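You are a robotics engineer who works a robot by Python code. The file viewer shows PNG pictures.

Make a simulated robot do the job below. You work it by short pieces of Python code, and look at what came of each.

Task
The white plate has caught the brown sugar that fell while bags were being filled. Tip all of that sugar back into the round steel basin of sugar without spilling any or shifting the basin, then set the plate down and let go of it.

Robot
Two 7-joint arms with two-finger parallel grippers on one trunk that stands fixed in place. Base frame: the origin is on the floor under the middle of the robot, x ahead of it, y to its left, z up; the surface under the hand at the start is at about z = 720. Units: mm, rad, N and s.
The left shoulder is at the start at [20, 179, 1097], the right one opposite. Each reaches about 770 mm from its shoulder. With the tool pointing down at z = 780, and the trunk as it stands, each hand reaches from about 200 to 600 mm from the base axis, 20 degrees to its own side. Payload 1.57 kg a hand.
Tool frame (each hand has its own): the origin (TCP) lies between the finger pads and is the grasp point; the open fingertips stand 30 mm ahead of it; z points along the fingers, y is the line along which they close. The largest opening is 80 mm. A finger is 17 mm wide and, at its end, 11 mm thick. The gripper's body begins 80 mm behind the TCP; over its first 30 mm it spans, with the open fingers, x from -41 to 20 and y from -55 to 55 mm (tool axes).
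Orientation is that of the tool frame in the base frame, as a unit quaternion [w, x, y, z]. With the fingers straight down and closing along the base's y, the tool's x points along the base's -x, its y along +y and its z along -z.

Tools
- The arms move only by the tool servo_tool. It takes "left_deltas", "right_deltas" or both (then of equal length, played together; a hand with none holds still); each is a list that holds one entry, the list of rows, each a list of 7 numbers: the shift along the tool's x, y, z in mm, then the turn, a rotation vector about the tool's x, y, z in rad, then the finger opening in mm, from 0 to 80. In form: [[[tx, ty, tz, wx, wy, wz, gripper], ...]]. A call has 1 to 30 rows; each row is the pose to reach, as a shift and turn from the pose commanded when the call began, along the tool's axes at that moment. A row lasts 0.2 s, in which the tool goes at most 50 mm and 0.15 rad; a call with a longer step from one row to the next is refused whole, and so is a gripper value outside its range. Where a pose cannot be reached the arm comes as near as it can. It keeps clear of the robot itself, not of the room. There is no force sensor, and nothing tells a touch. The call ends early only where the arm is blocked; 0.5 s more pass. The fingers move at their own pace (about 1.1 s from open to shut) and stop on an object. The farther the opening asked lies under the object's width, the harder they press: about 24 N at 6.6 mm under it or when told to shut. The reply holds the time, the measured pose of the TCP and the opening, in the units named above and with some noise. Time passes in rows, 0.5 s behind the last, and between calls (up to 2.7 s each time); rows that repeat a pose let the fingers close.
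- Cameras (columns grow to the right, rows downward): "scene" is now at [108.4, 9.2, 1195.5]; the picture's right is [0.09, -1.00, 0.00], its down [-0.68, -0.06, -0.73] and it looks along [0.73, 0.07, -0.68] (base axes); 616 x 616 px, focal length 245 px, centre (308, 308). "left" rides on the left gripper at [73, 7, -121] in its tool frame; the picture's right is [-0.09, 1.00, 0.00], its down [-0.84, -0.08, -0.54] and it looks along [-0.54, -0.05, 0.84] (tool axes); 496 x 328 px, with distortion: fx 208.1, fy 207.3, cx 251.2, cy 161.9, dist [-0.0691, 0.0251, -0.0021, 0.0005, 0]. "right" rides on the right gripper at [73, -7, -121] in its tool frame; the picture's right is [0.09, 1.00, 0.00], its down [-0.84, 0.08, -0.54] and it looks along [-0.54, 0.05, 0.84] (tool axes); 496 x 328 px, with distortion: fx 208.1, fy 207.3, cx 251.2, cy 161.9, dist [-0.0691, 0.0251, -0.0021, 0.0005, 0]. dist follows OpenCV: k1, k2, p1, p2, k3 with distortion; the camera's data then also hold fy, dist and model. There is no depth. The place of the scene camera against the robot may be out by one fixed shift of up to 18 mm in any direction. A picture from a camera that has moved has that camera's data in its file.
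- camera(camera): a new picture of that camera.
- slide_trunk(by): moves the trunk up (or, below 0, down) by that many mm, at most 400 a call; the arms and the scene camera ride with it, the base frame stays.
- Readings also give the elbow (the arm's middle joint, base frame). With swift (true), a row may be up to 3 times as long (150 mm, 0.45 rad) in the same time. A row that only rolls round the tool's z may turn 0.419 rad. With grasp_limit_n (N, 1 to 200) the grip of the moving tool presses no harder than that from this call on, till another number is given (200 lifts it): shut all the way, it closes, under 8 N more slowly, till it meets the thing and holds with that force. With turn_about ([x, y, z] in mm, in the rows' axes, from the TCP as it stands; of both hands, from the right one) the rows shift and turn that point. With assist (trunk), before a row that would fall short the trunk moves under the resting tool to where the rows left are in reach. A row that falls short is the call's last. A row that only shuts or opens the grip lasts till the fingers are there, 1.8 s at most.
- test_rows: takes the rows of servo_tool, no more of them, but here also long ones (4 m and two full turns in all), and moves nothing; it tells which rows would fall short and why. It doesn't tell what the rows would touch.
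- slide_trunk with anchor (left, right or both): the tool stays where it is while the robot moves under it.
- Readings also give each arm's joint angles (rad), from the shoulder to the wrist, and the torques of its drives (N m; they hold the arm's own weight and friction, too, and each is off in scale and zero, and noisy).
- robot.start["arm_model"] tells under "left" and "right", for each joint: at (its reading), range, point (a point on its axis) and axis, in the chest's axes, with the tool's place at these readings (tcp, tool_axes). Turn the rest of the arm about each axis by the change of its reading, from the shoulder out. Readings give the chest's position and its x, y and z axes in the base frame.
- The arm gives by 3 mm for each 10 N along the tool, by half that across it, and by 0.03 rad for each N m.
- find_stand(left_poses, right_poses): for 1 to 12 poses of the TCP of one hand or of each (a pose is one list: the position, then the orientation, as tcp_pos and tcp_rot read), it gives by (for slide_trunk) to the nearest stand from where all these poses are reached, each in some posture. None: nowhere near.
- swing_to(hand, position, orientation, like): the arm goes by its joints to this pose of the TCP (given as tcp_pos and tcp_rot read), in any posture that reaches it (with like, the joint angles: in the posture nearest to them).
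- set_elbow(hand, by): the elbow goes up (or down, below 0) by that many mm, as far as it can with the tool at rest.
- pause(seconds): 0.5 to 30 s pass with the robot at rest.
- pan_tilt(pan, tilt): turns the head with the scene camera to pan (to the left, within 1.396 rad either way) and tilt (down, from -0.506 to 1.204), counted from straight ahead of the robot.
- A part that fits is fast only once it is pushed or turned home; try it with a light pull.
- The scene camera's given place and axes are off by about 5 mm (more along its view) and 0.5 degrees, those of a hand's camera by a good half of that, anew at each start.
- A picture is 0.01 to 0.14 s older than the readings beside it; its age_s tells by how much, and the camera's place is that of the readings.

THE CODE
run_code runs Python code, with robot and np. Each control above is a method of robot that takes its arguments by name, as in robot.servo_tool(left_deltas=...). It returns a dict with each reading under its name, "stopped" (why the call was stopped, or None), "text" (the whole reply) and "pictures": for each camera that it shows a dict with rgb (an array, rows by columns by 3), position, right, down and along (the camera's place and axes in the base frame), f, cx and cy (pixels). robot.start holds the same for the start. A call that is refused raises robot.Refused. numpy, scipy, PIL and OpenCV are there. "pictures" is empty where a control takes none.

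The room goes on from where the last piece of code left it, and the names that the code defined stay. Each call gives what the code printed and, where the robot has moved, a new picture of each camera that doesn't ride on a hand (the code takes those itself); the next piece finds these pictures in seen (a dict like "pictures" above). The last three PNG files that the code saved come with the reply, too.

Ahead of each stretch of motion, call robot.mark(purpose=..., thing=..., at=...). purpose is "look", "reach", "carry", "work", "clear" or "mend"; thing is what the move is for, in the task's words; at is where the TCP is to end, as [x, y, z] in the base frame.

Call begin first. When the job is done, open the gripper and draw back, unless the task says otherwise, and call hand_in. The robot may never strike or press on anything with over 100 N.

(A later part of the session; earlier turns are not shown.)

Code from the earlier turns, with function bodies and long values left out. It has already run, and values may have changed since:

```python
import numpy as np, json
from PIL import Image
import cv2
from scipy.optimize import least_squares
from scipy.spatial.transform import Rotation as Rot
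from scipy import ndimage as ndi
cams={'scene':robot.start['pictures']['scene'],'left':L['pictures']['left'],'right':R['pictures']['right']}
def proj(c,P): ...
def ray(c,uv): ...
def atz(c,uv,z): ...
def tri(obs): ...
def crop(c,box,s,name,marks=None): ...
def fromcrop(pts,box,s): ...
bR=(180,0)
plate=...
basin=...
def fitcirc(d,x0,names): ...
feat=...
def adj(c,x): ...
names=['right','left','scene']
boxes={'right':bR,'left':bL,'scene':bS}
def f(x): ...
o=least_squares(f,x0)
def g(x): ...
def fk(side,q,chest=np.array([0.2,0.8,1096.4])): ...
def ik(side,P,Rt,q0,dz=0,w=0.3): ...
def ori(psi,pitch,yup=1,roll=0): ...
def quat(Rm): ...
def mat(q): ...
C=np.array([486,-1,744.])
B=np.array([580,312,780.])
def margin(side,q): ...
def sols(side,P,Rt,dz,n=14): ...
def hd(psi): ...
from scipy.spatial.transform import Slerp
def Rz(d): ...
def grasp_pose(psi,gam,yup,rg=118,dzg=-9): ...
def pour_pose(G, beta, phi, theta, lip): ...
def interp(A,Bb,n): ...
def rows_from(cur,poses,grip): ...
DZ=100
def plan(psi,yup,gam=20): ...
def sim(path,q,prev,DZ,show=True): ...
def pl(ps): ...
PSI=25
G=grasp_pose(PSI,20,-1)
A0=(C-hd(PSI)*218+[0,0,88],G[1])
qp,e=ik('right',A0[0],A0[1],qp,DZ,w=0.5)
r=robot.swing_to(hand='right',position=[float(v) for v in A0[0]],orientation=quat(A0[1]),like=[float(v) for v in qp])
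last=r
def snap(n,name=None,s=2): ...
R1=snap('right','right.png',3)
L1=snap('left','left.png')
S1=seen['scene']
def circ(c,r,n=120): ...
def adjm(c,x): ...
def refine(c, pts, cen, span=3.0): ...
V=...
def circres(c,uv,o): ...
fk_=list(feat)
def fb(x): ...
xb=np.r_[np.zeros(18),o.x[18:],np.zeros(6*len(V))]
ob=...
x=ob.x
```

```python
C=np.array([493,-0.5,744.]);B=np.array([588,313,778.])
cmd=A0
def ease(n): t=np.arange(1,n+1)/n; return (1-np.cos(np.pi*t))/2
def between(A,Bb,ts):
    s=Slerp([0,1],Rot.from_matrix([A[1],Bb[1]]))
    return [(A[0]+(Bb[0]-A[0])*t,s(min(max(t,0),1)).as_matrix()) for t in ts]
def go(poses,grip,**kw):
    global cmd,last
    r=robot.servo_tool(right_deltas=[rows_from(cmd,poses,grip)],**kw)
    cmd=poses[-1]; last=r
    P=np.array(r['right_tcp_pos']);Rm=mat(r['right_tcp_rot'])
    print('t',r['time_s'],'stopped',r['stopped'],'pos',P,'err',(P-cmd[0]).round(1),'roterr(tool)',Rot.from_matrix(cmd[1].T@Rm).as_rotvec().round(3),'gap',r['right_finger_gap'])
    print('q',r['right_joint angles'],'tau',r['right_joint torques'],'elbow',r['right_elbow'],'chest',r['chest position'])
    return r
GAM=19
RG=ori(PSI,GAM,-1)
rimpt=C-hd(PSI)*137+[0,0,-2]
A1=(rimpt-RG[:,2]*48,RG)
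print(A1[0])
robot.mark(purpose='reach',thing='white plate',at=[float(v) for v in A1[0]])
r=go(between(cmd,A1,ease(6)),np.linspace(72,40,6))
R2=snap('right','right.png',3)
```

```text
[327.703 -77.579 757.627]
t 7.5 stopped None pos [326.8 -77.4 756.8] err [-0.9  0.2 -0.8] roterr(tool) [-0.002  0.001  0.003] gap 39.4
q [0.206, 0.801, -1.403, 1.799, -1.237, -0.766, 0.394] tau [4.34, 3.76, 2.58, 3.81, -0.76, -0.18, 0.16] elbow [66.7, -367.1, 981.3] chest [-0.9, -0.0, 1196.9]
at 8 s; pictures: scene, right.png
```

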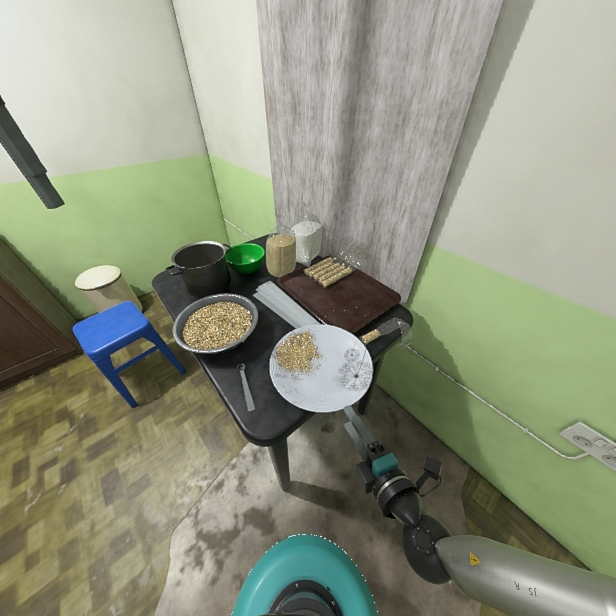

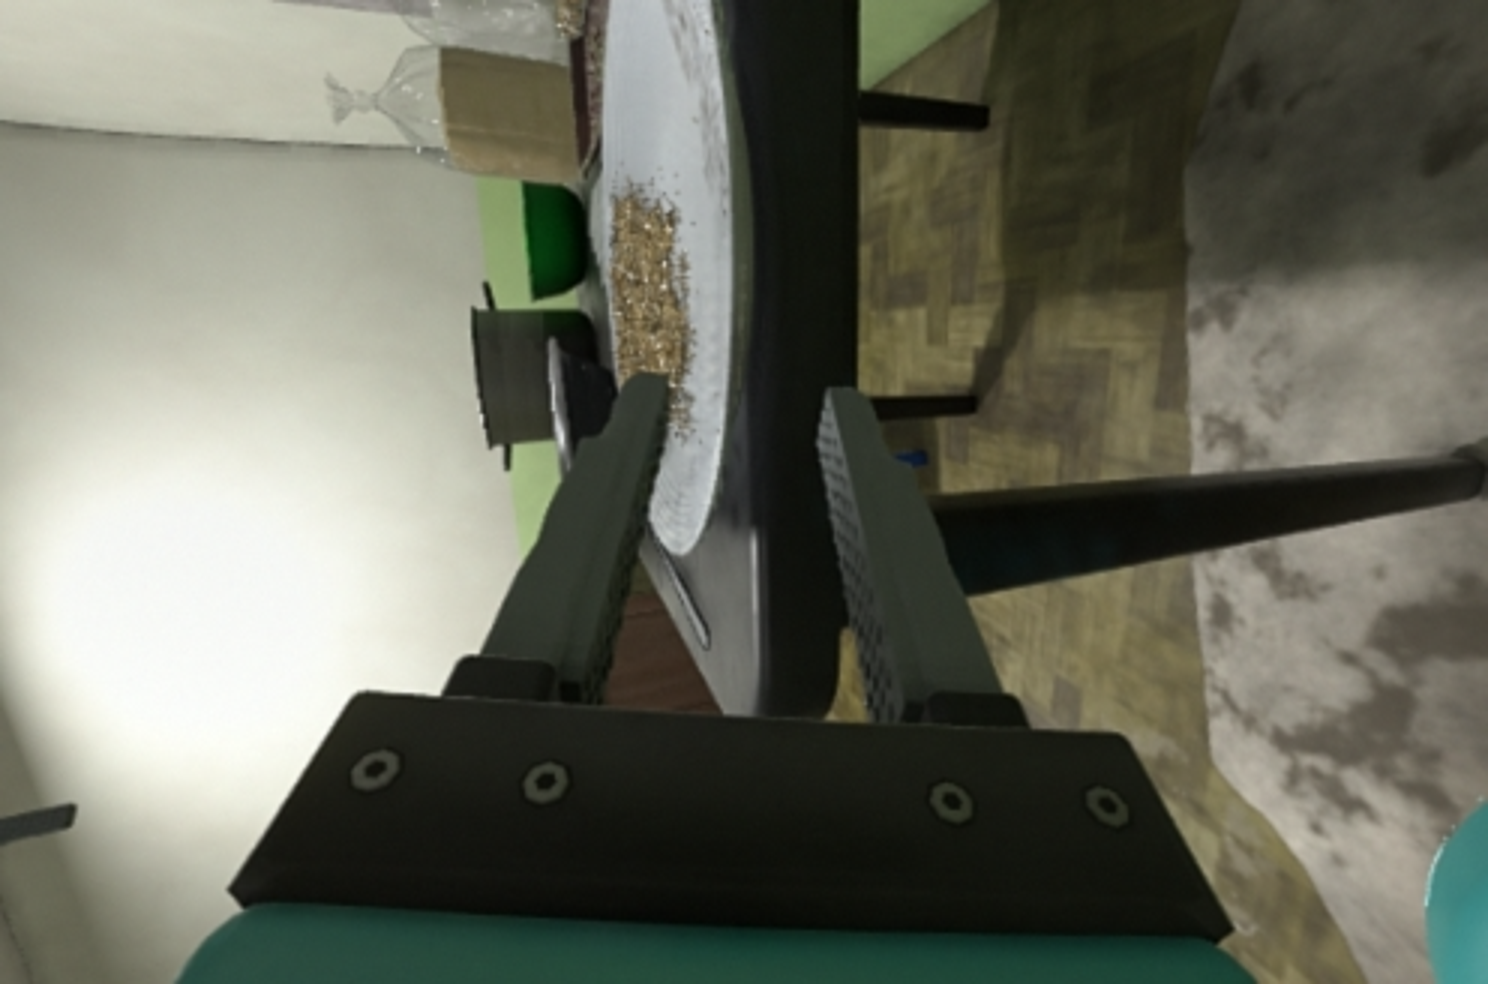

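```python
xr=x[:6]+np.array([0,0,0,-0.001,0.002,0])
c2=adjm(R2,xr)
Pm=np.array(last['right_tcp_pos']);Rm=mat(last['right_tcp_rot'])
tips=np.array([Pm+Rm@np.array([a,b,30]) for a in(-8.5,8.5) for b in(-30.7,-19.7,19.7,30.7)])
def crop2(c,box,s,name,marks=None,gam=0.6,rad=2):
    a=(255*(c['rgb']/255.)**gam).astype(np.uint8)
    im=np.array(Image.fromarray(a).crop(box).resize(((box[2]-box[0])*s,(box[3]-box[1])*s),Image.BICUBIC))
    for M,col in (marks or []):
        for u,v in M:
            if abs(u)<5000 and abs(v)<5000: cv2.circle(im,(int(round((u-box[0]+.5)*s)),int(round((v-box[1]+.5)*s))),rad,col,-1)
    Image.fromarray(im).save(name)
crop2(R2,(180,0,310,200),7,'right.png',[(proj(c2,circ(x[18:21],137,60)),(255,0,0)),(proj(c2,tips),(0,255,255)),(proj(c2,[rimpt]),(255,255,0))])
crop2(R2,(180,0,310,200),7,'a.png',gam=0.45)
```

```text
at 8 s; pictures: right.png, a.png
```

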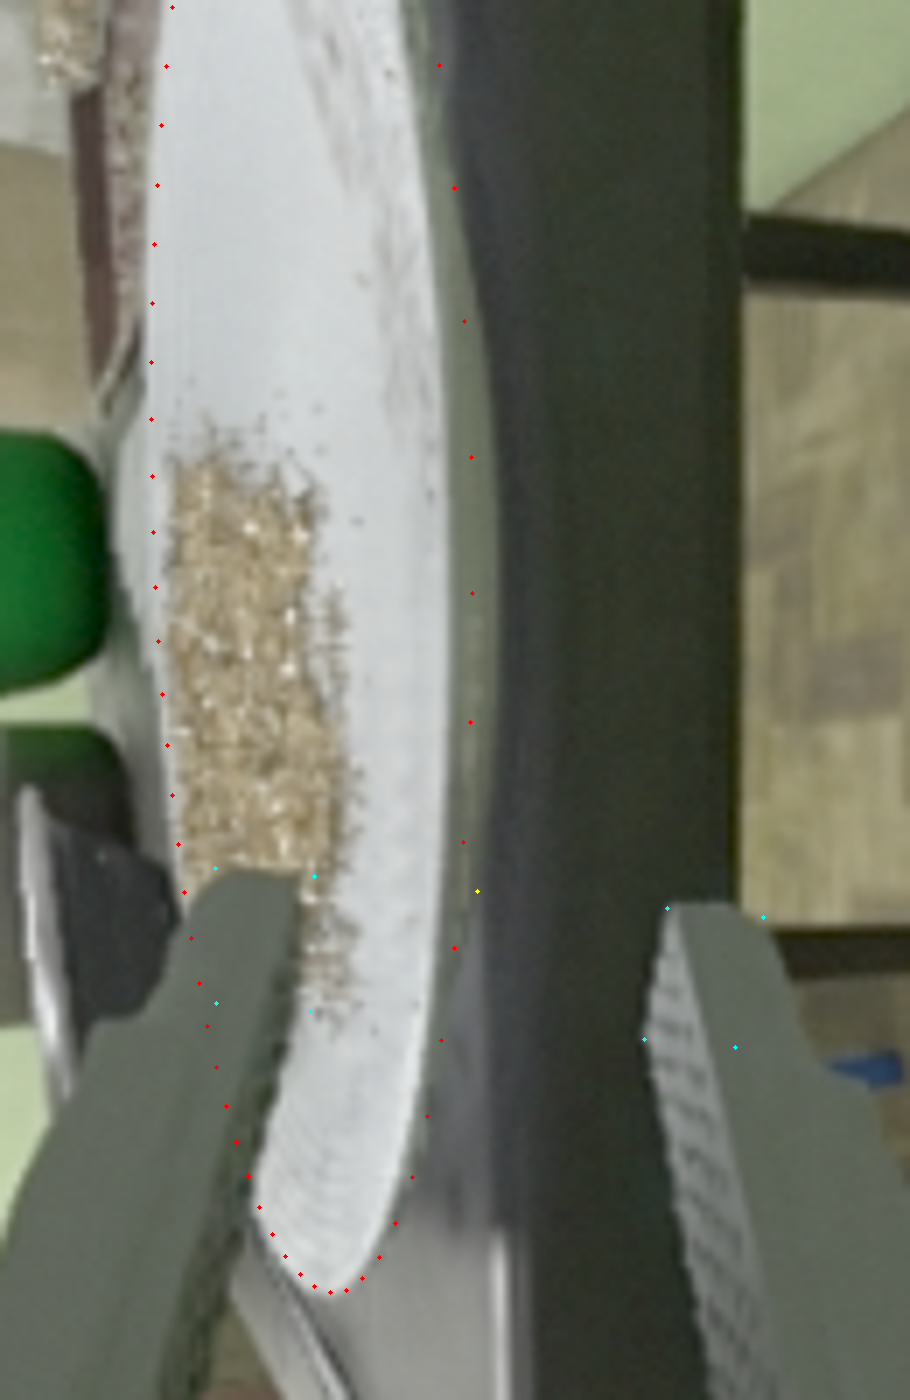

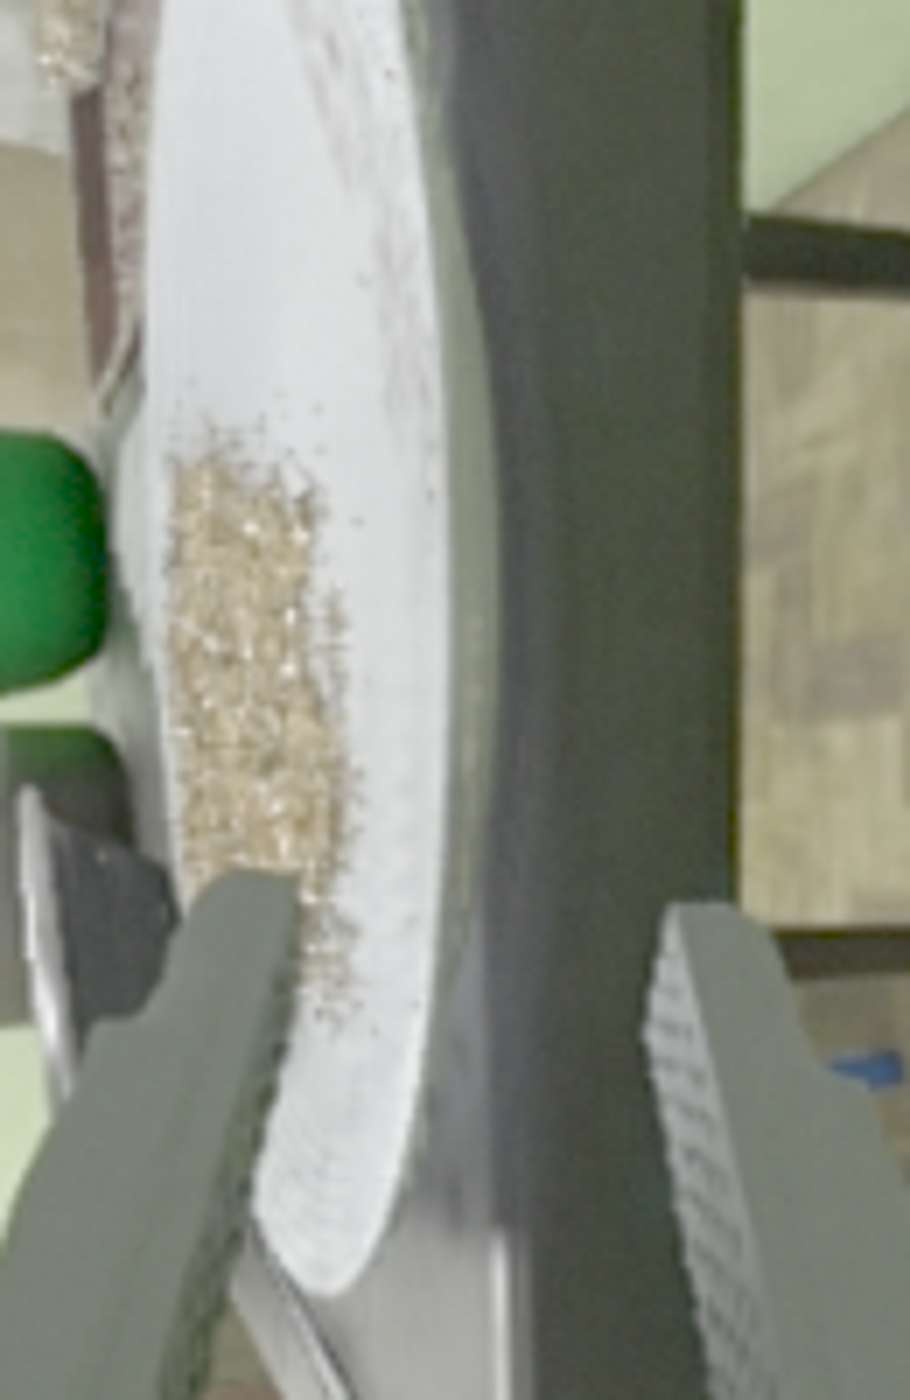

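```python
b2=(180,0)
V.append(dict(k='right',c=R2,plate=refine(R2,fromcrop([(163,10),(152,150),(146,400),(152,600),(165,780),(265,1235),(330,1297),(385,1215),(418,1080),(438,900),(448,650),(445,400),(430,200),(402,20)],b2,7),None,1.5),
  basin=fromcrop([(28,788),(20,850),(26,980),(50,1080),(58,980),(47,860)],b2,7),feat={}))
xb=np.r_[x,np.zeros(6)]
ob=least_squares(fb,xb,x_scale=np.r_[np.tile([1,1,1,.003,.003,.003],3),np.ones(20),np.tile([1,1,1,.003,.003,.003],len(V))],loss='soft_l1');x=ob.x
print(x[:18].reshape(3,6));print(x[18:22],x[22:26]);print(x[26:38].reshape(-1,3));print(x[38:].reshape(-1,6));print(np.std(ob.fun))
c2=adjm(R2,x[:6]+x[-6:])
print(circres(c2,V[-1]['plate'],x[18:22]).round(2))
und=fromcrop([(437,50),(455,150),(478,270),(492,400),(499,550),(496,700),(486,850),(468,950),(445,1040),(425,1120)],b2,7)
# silhouette: for each radius, the lowest z that stays inside the silhouette
for rr in (137,130,120,110,100,90,80,70):
    zs=[]
    for uv in und:
        d=ray(c2,uv)[0];p=c2['position'][:2]-x[18:20];a=d[:2]@d[:2];b=p@d[:2];cc=p@p-rr*rr;D=b*b-a*cc
        zs.append(c2['position'][2]+d[2]*(-b-np.sqrt(D))/a if D>0 else np.nan)
    print(rr,np.round(zs,1))
# table edge from its highlight / lower edge
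c0=adjm(cams['right'],x[:6]+x[38:44])
for z in (705,712,718):
    P=atz(c0,fromcrop([(665,0),(570,85),(130,490),(0,610)],bR,5),z);print(z,((x[18]+x[19])-(P[:,0]+P[:,1]))/2**.5)
for z in (680,685,690):
    P=atz(c2,fromcrop([(748,20),(743,400),(738,850)],b2,7),z);print('low',z,((x[18]+x[19])-(P[:,0]+P[:,1]))/2**.5)
c1=adjm(R1,x[:6]+x[56:62])
for z in (680,685,690):
    P=atz(c1,fromcrop([(868,20),(858,400),(847,850)],(190,0),7),z);print('low1',z,((x[18]+x[19])-(P[:,0]+P[:,1]))/2**.5)
print((proj(c2,[Pm+Rm@np.array([8.5,b,30]) for b in(-19.7,19.7)])-b2+.5)*7)
```

```text
[[ 1.054  0.138 -0.725 -0.006  0.002  0.002]
 [-0.824  8.148  1.867  0.001  0.006 -0.   ]
 [10.627 -1.102 -0.795 -0.003  0.003  0.003]]
[493.234  -0.404 745.551 136.569] [589.873 312.417 778.753 120.982]
[[465.498 -94.5   732.216]
 [533.362 -86.307 730.599]
 [357.886 156.538 721.324]
 [467.312 212.672 729.916]]
[[ 0.029 -0.13  -0.175  0.001 -0.001 -0.001]
 [ 0.121  0.042  0.133  0.     0.001  0.   ]
 [-0.024  0.043  0.068  0.    -0.     0.   ]
 [-0.893  0.327  0.457 -0.001  0.003 -0.   ]
 [ 0.071 -0.05  -0.073 -0.     0.     0.   ]
 [-0.207  0.209  0.022 -0.    -0.    -0.   ]
 [ 1.207 -0.164 -0.319  0.    -0.001  0.001]]
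0.7773533472698021
[-0.12  0.06  0.14  0.09  0.18 -0.04  0.07 -0.01 -0.27  0.01  0.01 -0.    0.18  0.35]
137 [742.2 741.7 740.5 739.8 739.5 739.7 740.  741.2 742.8 743.6]
130 [739.2 738.9 737.8 737.2 737.  737.2 737.4 738.5 739.9 740.4]
120 [734.4 734.7 733.9 733.5 733.3 733.5 733.6 734.5 735.6 735.2]
110 [728.7 730.1 729.8 729.7 729.7 729.9 729.8 730.4 730.8 728.3]
100 [720.3 724.9 725.5 725.9 726.1 726.3 725.9 726.  725.1   nan]
90 [  nan 718.3 721.  722.  722.5 722.7 721.8 721.1 716.2   nan]
80 [  nan   nan 715.8 718.  718.8 719.  717.6 715.3   nan   nan]
70 [  nan   nan 709.2 713.8 715.2 715.3 713.  704.8   nan   nan]
705 [74.767 74.883 73.33  73.883]
712 [75.294 75.408 73.877 74.422]
718 [75.745 75.859 74.346 74.884]
low 680 [87.431 86.396 85.751]
low 685 [96.431 95.439 94.822]
low 690 [105.432 104.483 103.892]
low1 680 [72.368 72.003 72.495]
low1 685 [79.155 78.799 79.279]
low1 690 [85.942 85.595 86.063]
[[304.471 883.008]
 [655.28  912.987]]
at 8 s; pictures: none, as the robot has not moved
```

```python
C=np.array([493.2,-0.4,745.5]);B=np.array([589.5,312.5,778.7]);RP=136.6
Gp=C-hd(PSI)*117;Gp[2]=736.5
G=(Gp,RG)
robot.mark(purpose='reach',thing='white plate',at=[float(v) for v in Gp])
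poses=between(cmd,G,ease(7))+[G]*5
r=go(poses,[40,40,36,32,28,24,20,15,10,5,0,0])
R3=snap('right','right.png',3)
```

```text
t 16.3 stopped None pos [386.6 -49.1 738. ] err [-0.6  0.7  1.5] roterr(tool) [-0.003  0.002  0.005] gap 7.5
q [0.305, 0.635, -1.363, 1.574, -1.196, -0.656, 0.414] tau [5.7, 3.38, 1.75, 3.26, -0.39, -0.13, 0.04] elbow [100.3, -329.6, 960.2] chest [-1.0, -0.0, 1196.9]
at 16 s; pictures: scene, right.png
```

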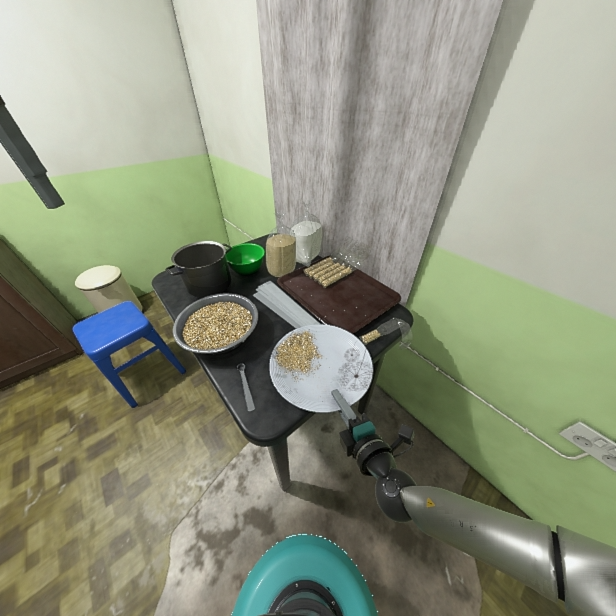

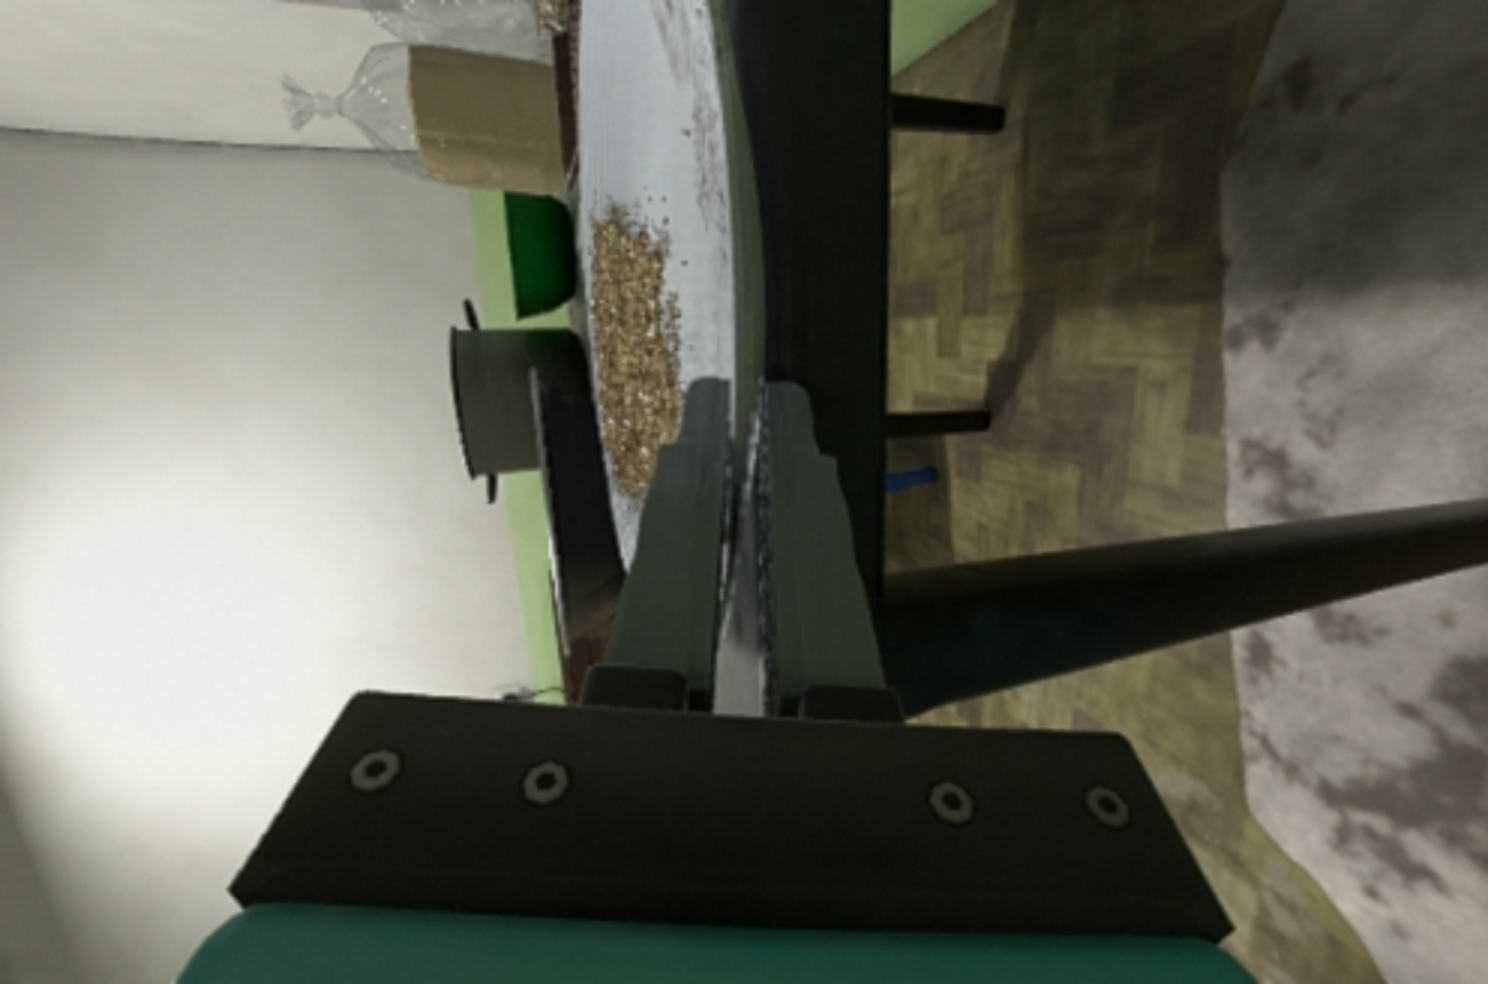

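```python
Gm=(np.array(last['right_tcp_pos']),mat(last['right_tcp_rot']))
tau0=np.array(last['right_joint torques'])
T1=(G[0]+[0,0,40],G[1])
robot.mark(purpose='carry',thing='white plate',at=[float(v) for v in T1[0]])
r=go(between(cmd,T1,ease(8)),0)
R4=snap('right','right.png',3)
```

```text
t 18.4 stopped None pos [387.1 -49.8 775.4] err [-0.1  0.  -1.1] roterr(tool) [-0.001  0.003  0.002] gap 22.0
q [0.323, 0.709, -1.349, 1.756, -1.023, -0.688, 0.232] tau [7.61, 2.87, 3.44, 5.46, -1.1, -0.37, 0.15] elbow [101.3, -349.8, 970.5] chest [-0.8, -0.0, 1196.9]
at 18 s; pictures: scene, right.png
```

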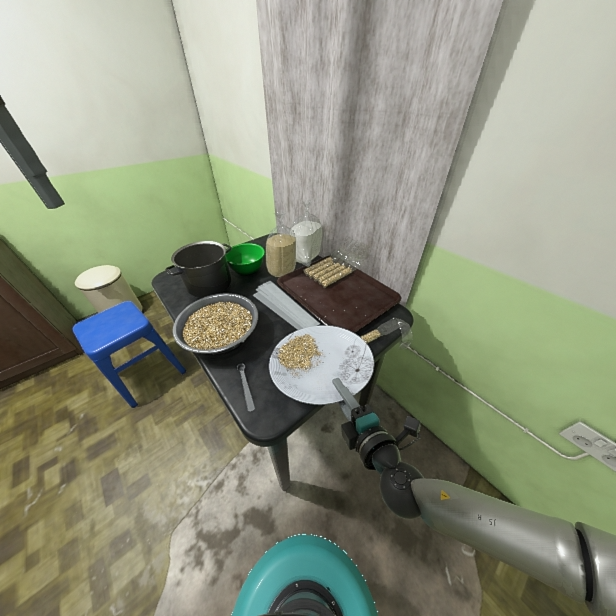

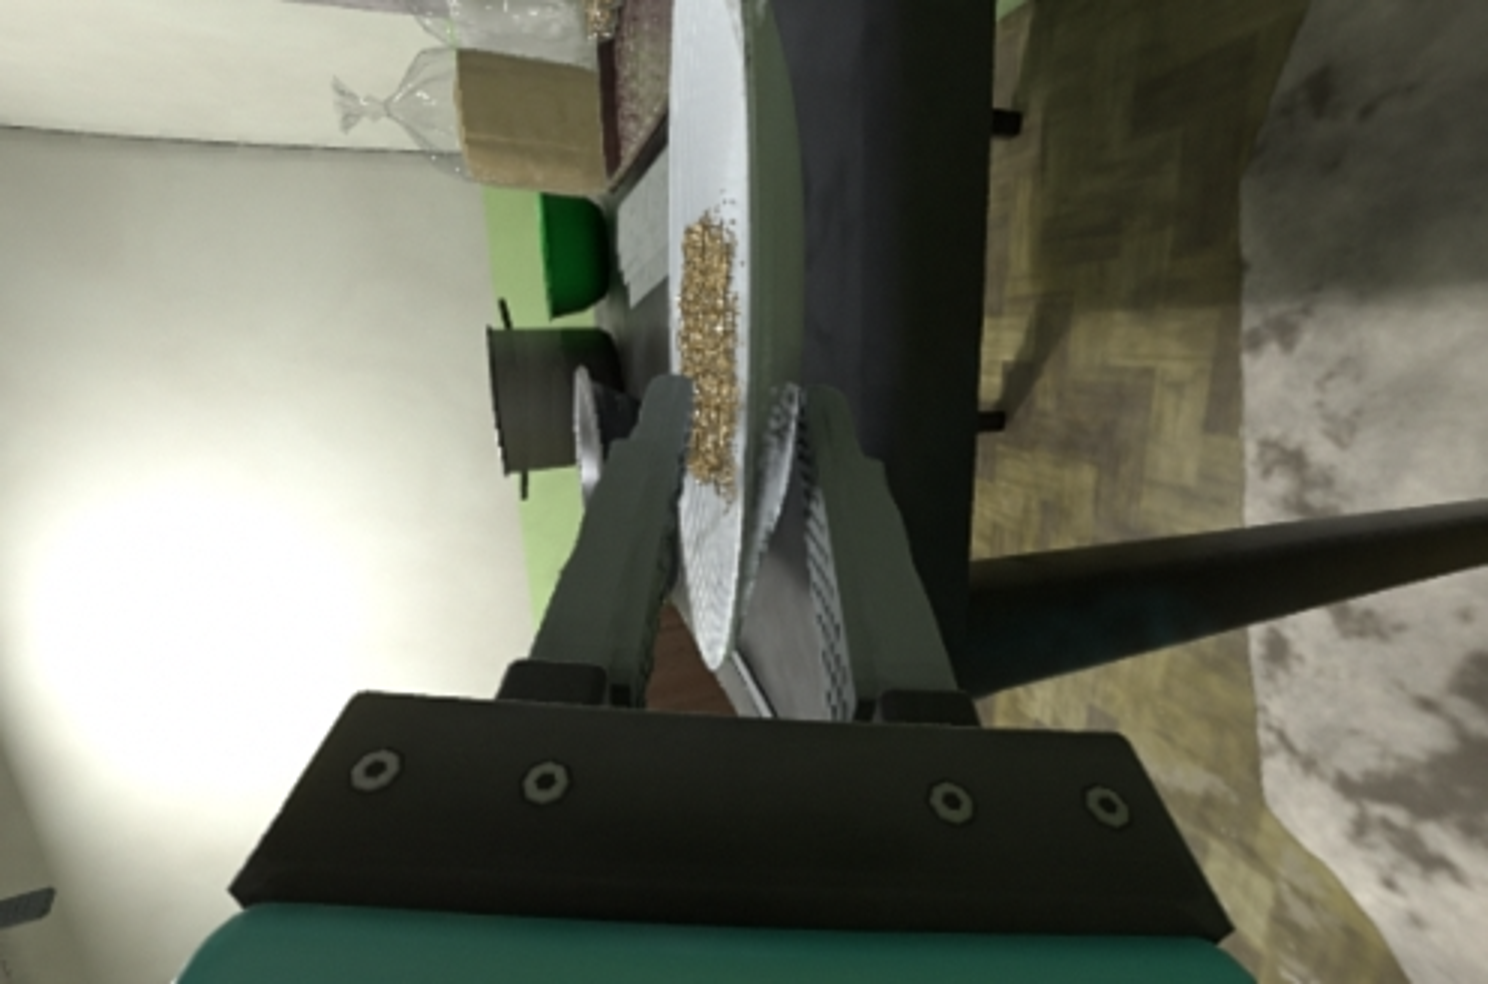

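```python
S4=seen['scene']
R5=snap('right');L5=snap('left');S5=snap('scene')
crop2(R5,(190,0,300,240),6,'right.png',gam=0.6)
crop(S5,(255,305,425,465),7,'a.png')
crop(L5,(50,40,200,170),7,'left.png')
print(last['text'])
```

```text
time_s: 18.4
left_tcp_pos: [395.5, 389.6, 1207.5]
left_tcp_rot: [0.0, -0.001, 1.0, -0.001]
left_finger_gap: 79.8
left_joint angles: [-0.461, 2.272, 0.543, 1.274, 2.175, -1.712, 0.099]
left_joint torques: [11.8, 4.9, 3.16, -1.76, 0.07, -0.13, 0.0]
left_elbow: [127.3, 392.9, 1365.0]
right_tcp_pos: [387.1, -49.8, 775.4]
right_tcp_rot: [-0.489, 0.686, -0.439, 0.312]
right_finger_gap: 22.0
right_joint angles: [0.323, 0.709, -1.349, 1.756, -1.023, -0.688, 0.232]
right_joint torques: [7.61, 2.87, 3.44, 5.46, -1.1, -0.37, 0.15]
right_elbow: [101.3, -349.8, 970.5]
right joints allow a turn about the tool's z of: [5.76, -3.84]
trunk travel left (down, up): [-250.0, 320.0]
chest position: [-0.8, -0.0, 1196.9]
chest axes: [[1.0, 0.0, -0.0001], [0.0, 1.0, 0.0], [0.0001, 0.0, 1.0]]
head pan, tilt: [0.093, 0.749]
at 19 s; pictures: right.png, a.png, left.png
```

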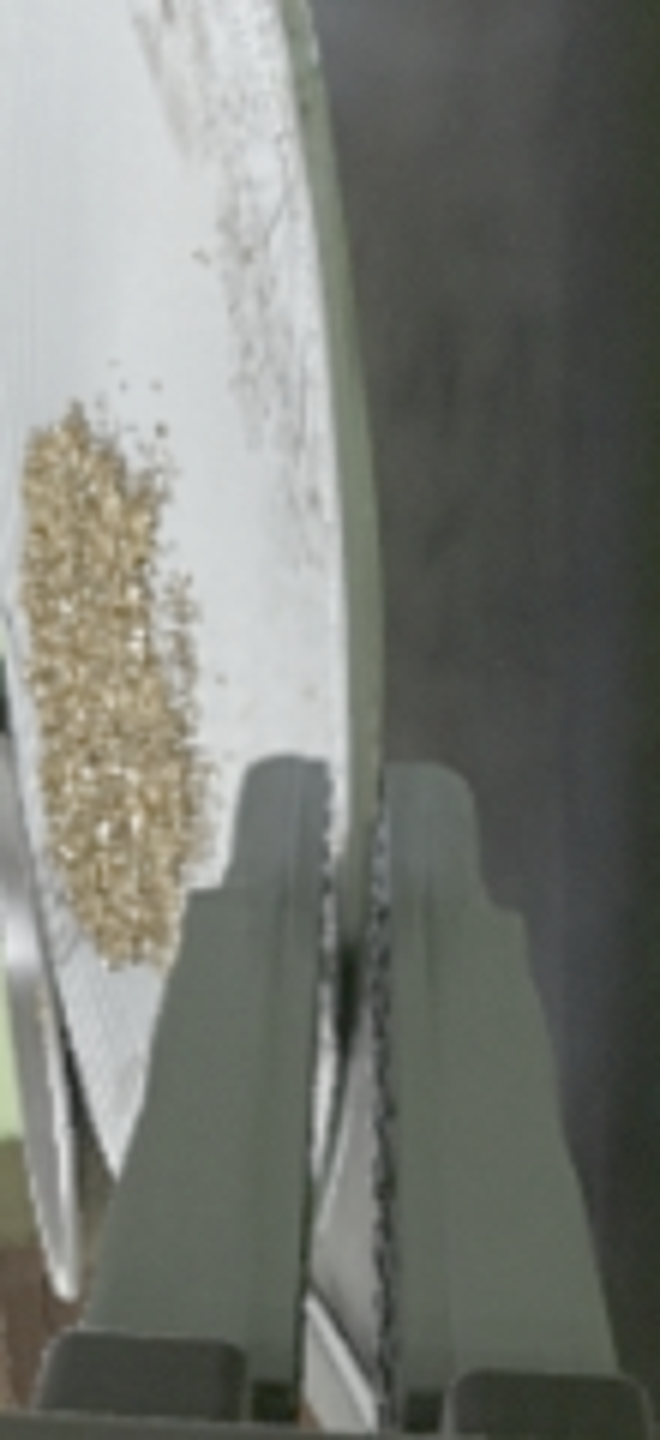

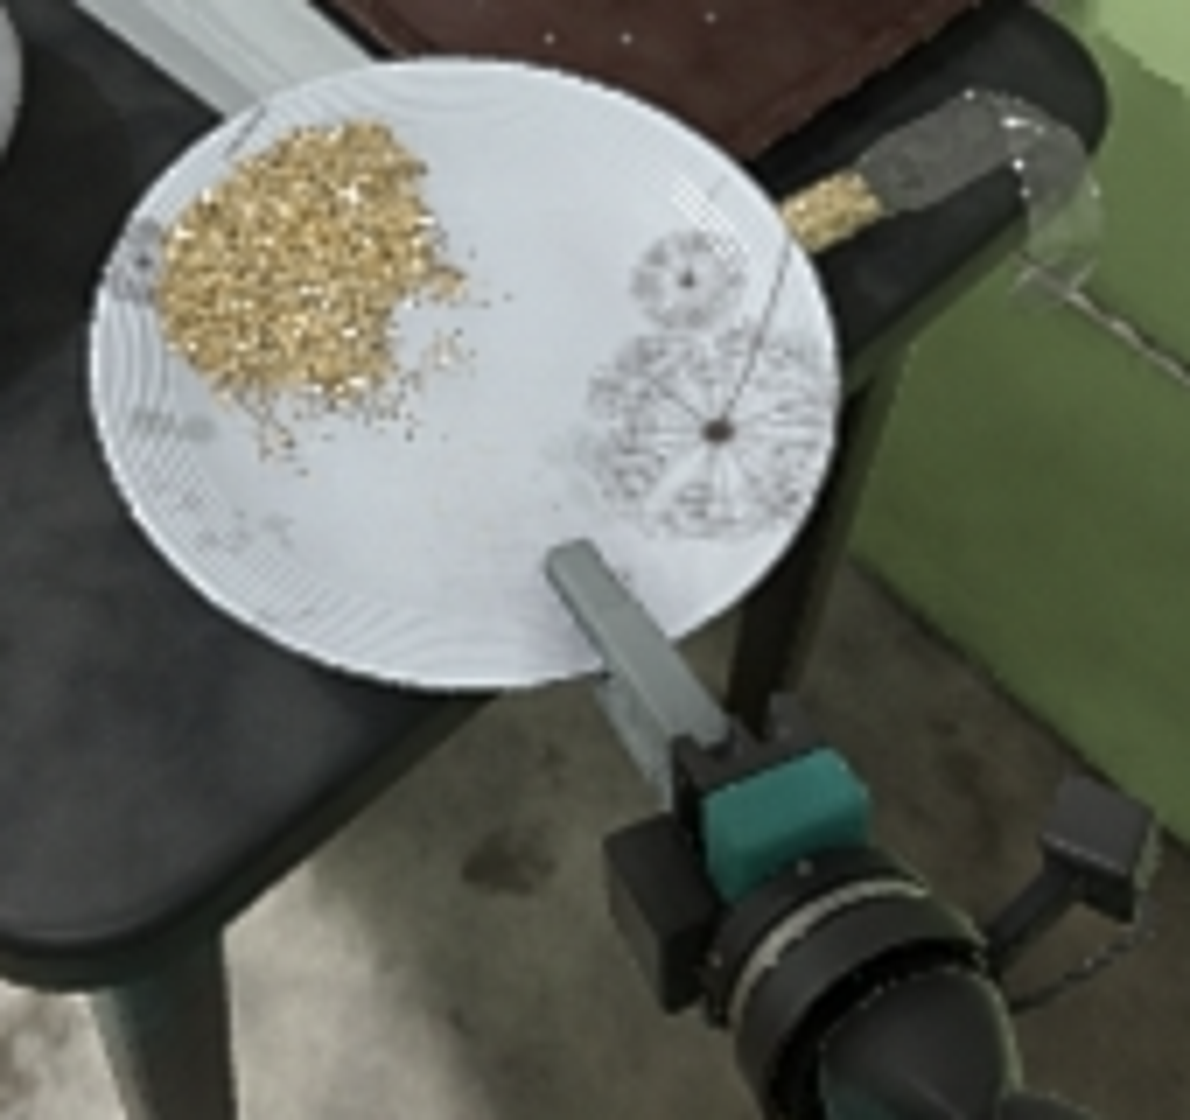

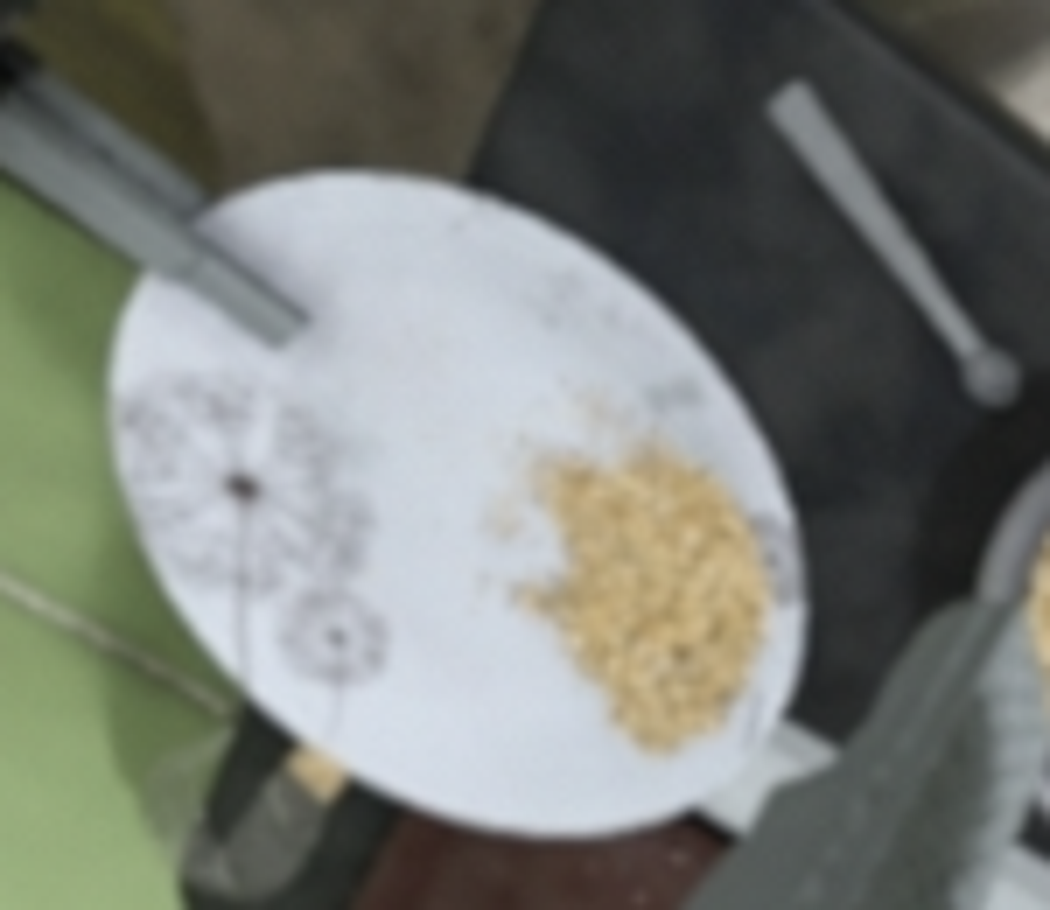

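```python
a=np.hstack([S1['rgb'][270:430,225:405],S5['rgb'][270:430,225:405]])
Image.fromarray((255*(a/255.)**0.7).astype(np.uint8)).resize((1440,640),Image.BICUBIC).save('a.png')
Image.fromarray(R5['rgb']).resize((1488,984),Image.BICUBIC).save('right.png')
camx={n:x[6*i:6*i+6].copy() for i,n in enumerate(names)}
camx['right']=x[:6]+x[-6:]
def cal(n,c): return adjm(c,camx[n])
def circ3(c,n,r,N=721):
    n=n/np.linalg.norm(n);u=np.cross([0,1,0.01],n);u/=np.linalg.norm(u);v=np.cross(n,u);a=np.linspace(0,2*np.pi,N)
    return c+r*(np.cos(a)[:,None]*u+np.sin(a)[:,None]*v)
def res3(c,uv,Q3):
    Q=proj(c,Q3); d=uv[:,None]-Q[None]; i=np.argmin((d**2).sum(2),1); i=np.clip(i,1,len(Q)-2)
    t=Q[i+1]-Q[i-1]; t/=np.linalg.norm(t,axis=1,keepdims=True); dd=uv-Q[i]
    return dd[:,0]*t[:,1]-dd[:,1]*t[:,0]
obs=[(cal('scene',S5),refine(S5,fromcrop([(460,57),(300,85),(160,195),(88,360),(140,530),(280,650),(450,689),(570,680),(720,610),(810,510),(841,390),(790,220),(680,115),(570,70)],(255,305),7),None,1.5),[(717,431),(688,279)],(255,305),7),
(cal('left',L5),refine(L5,fromcrop([(350,170),(240,195),(107,380),(150,580),(260,715),(400,805),(560,839),(700,812),(807,620),(760,440),(640,290),(500,200)],(50,40),7),None,1.5),[(240,487),(336,637)],(50,40),7),
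(cal('right',R5),refine(R5,fromcrop([(278,20),(312,200),(333,400),(347,600),(348,800),(8,620),(25,850),(65,1030),(110,1160)],(190,0),6),None,1.0),[],(190,0),6)]
D0=x[26:32].reshape(2,3)-C
def fp(p):
    Rr=Rot.from_rotvec(p[3:]).as_matrix();r=[]
    for c,uv,d,b,s in obs:
        r+=list(res3(c,uv,circ3(p[:3],Rr[:,2],RP)))
        for k,u in enumerate(d): r+=list(proj(c,p[:3]+Rr@D0[k])[0]-fromcrop(u,b,s))
    return r
op=least_squares(fp,np.r_[C+[0,0,40],0,0,0],x_scale=[1,1,1,.01,.01,.01]);print(op.x[:3],np.degrees(op.x[3:]),np.std(op.fun))
print('shift along/left',(op.x[:3]-C)@hd(PSI),(op.x[:3]-C)@hd(PSI+90),'pitch down',np.degrees(op.x[3:]@hd(PSI+90)),'roll',np.degrees(op.x[3:]@hd(PSI)))
```

```text
[497.664   1.6   783.987] [ 0.266 -1.412 -0.291] 0.3301257498641923
shift along/left 4.890917354008492 -0.07403028330565943 pitch down -1.3925983933687947 roll -0.3558185347782399
at 19 s; pictures: a.png, right.png
```

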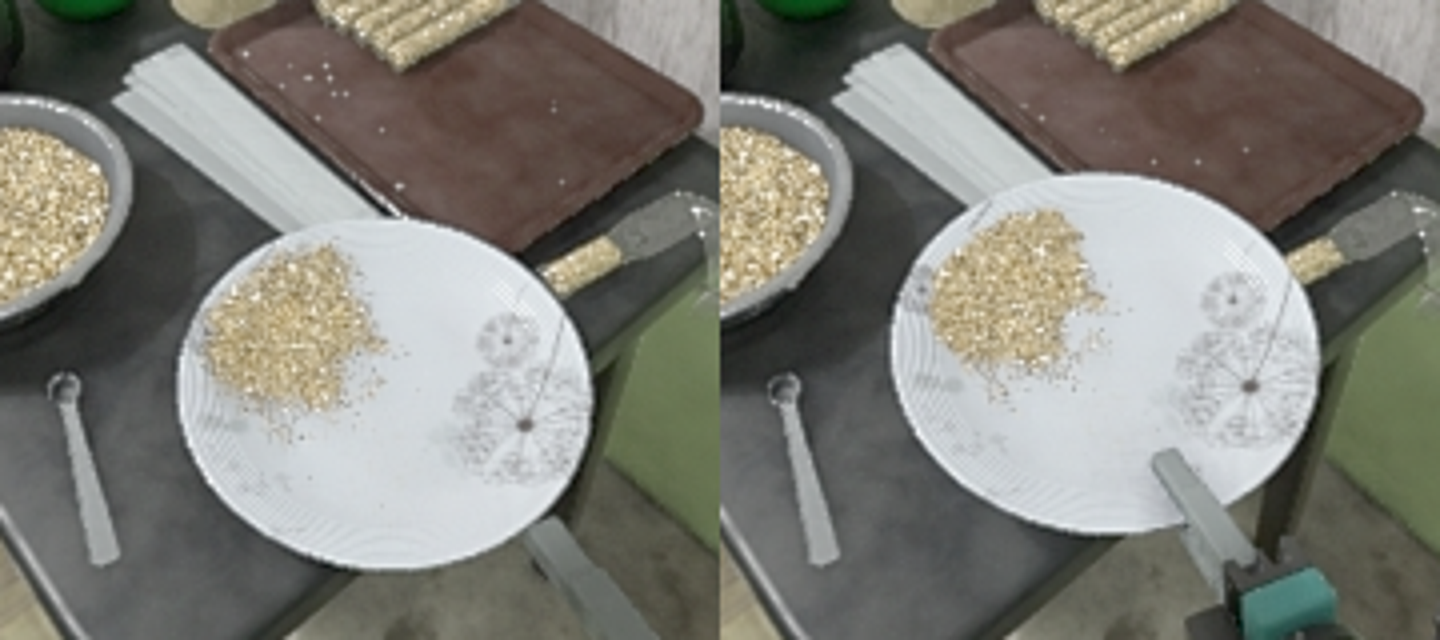

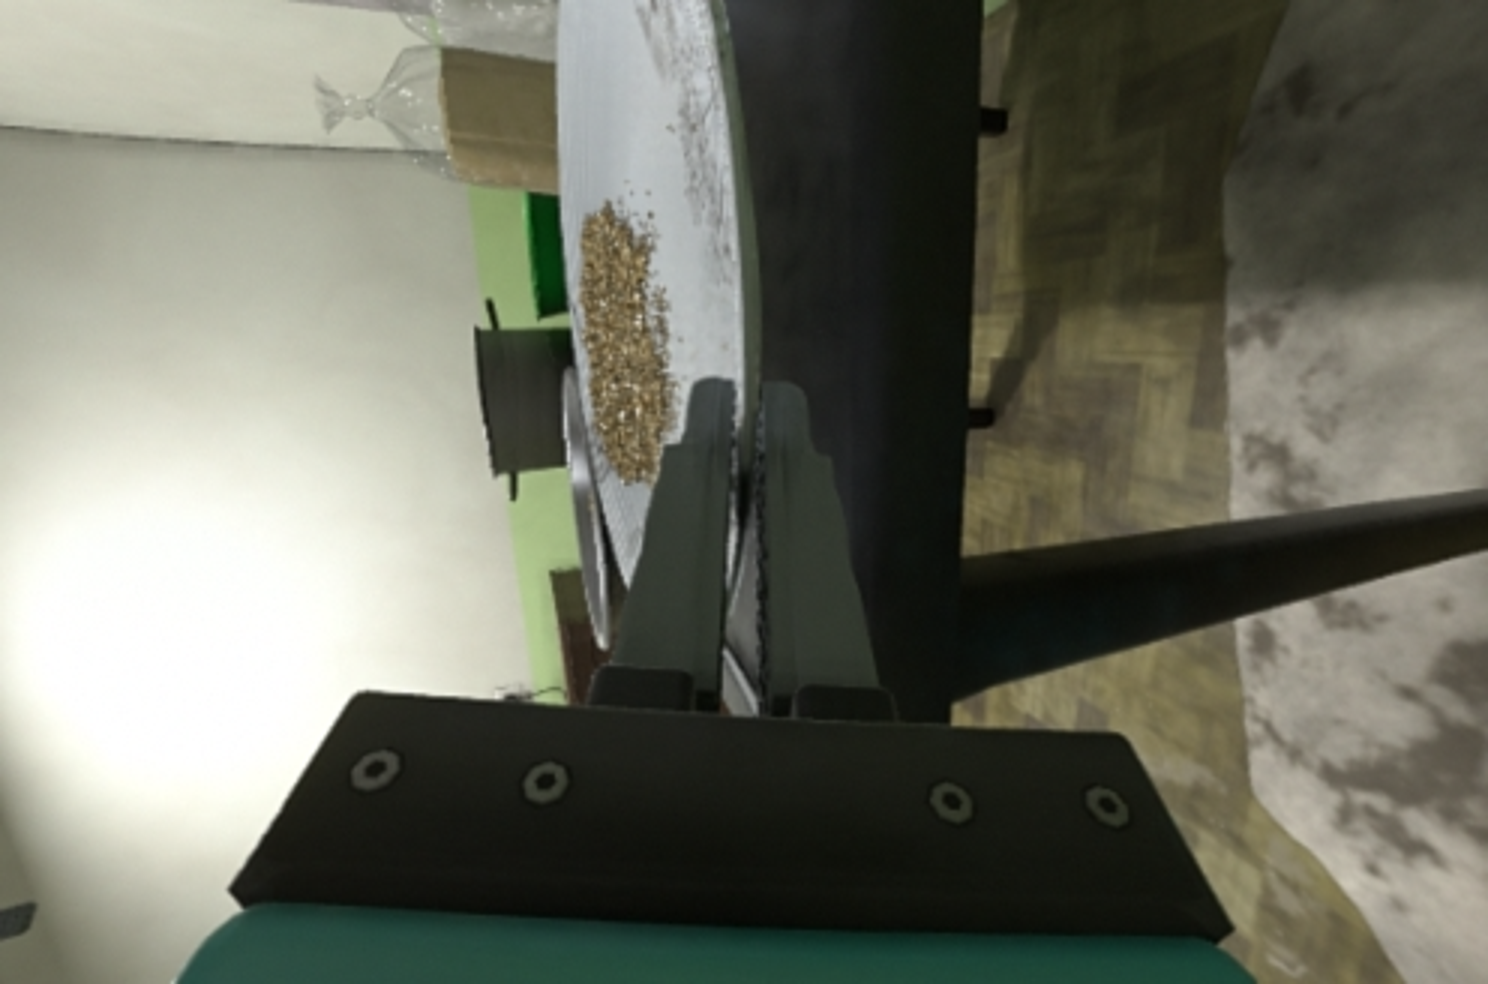

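```python
robot.mark(purpose='mend',thing='white plate',at=[float(v) for v in cmd[0]])
r=go([cmd]*8,0)
R6=snap('right')
print(np.abs(R6['rgb'].astype(float)-R5['rgb']).mean())
Image.fromarray(np.hstack([R3['rgb'][:240,170:300],R5['rgb'][:240,170:300],R6['rgb'][:240,170:300]])).resize((1560,960),Image.BICUBIC).save('right.png')
```

```text
t 21.6 stopped None pos [387.6 -50.4 776.1] err [ 0.4 -0.6 -0.4] roterr(tool) [-0.018 -0.002  0.001] gap 5.4
q [0.333, 0.714, -1.354, 1.773, -0.974, -0.691, 0.194] tau [9.27, 2.37, 4.39, 6.88, -1.67, -0.42, 0.12] elbow [104.2, -350.3, 972.8] chest [-0.5, -0.0, 1196.9]
7.005241115919223
at 22 s; pictures: scene, right.png
```

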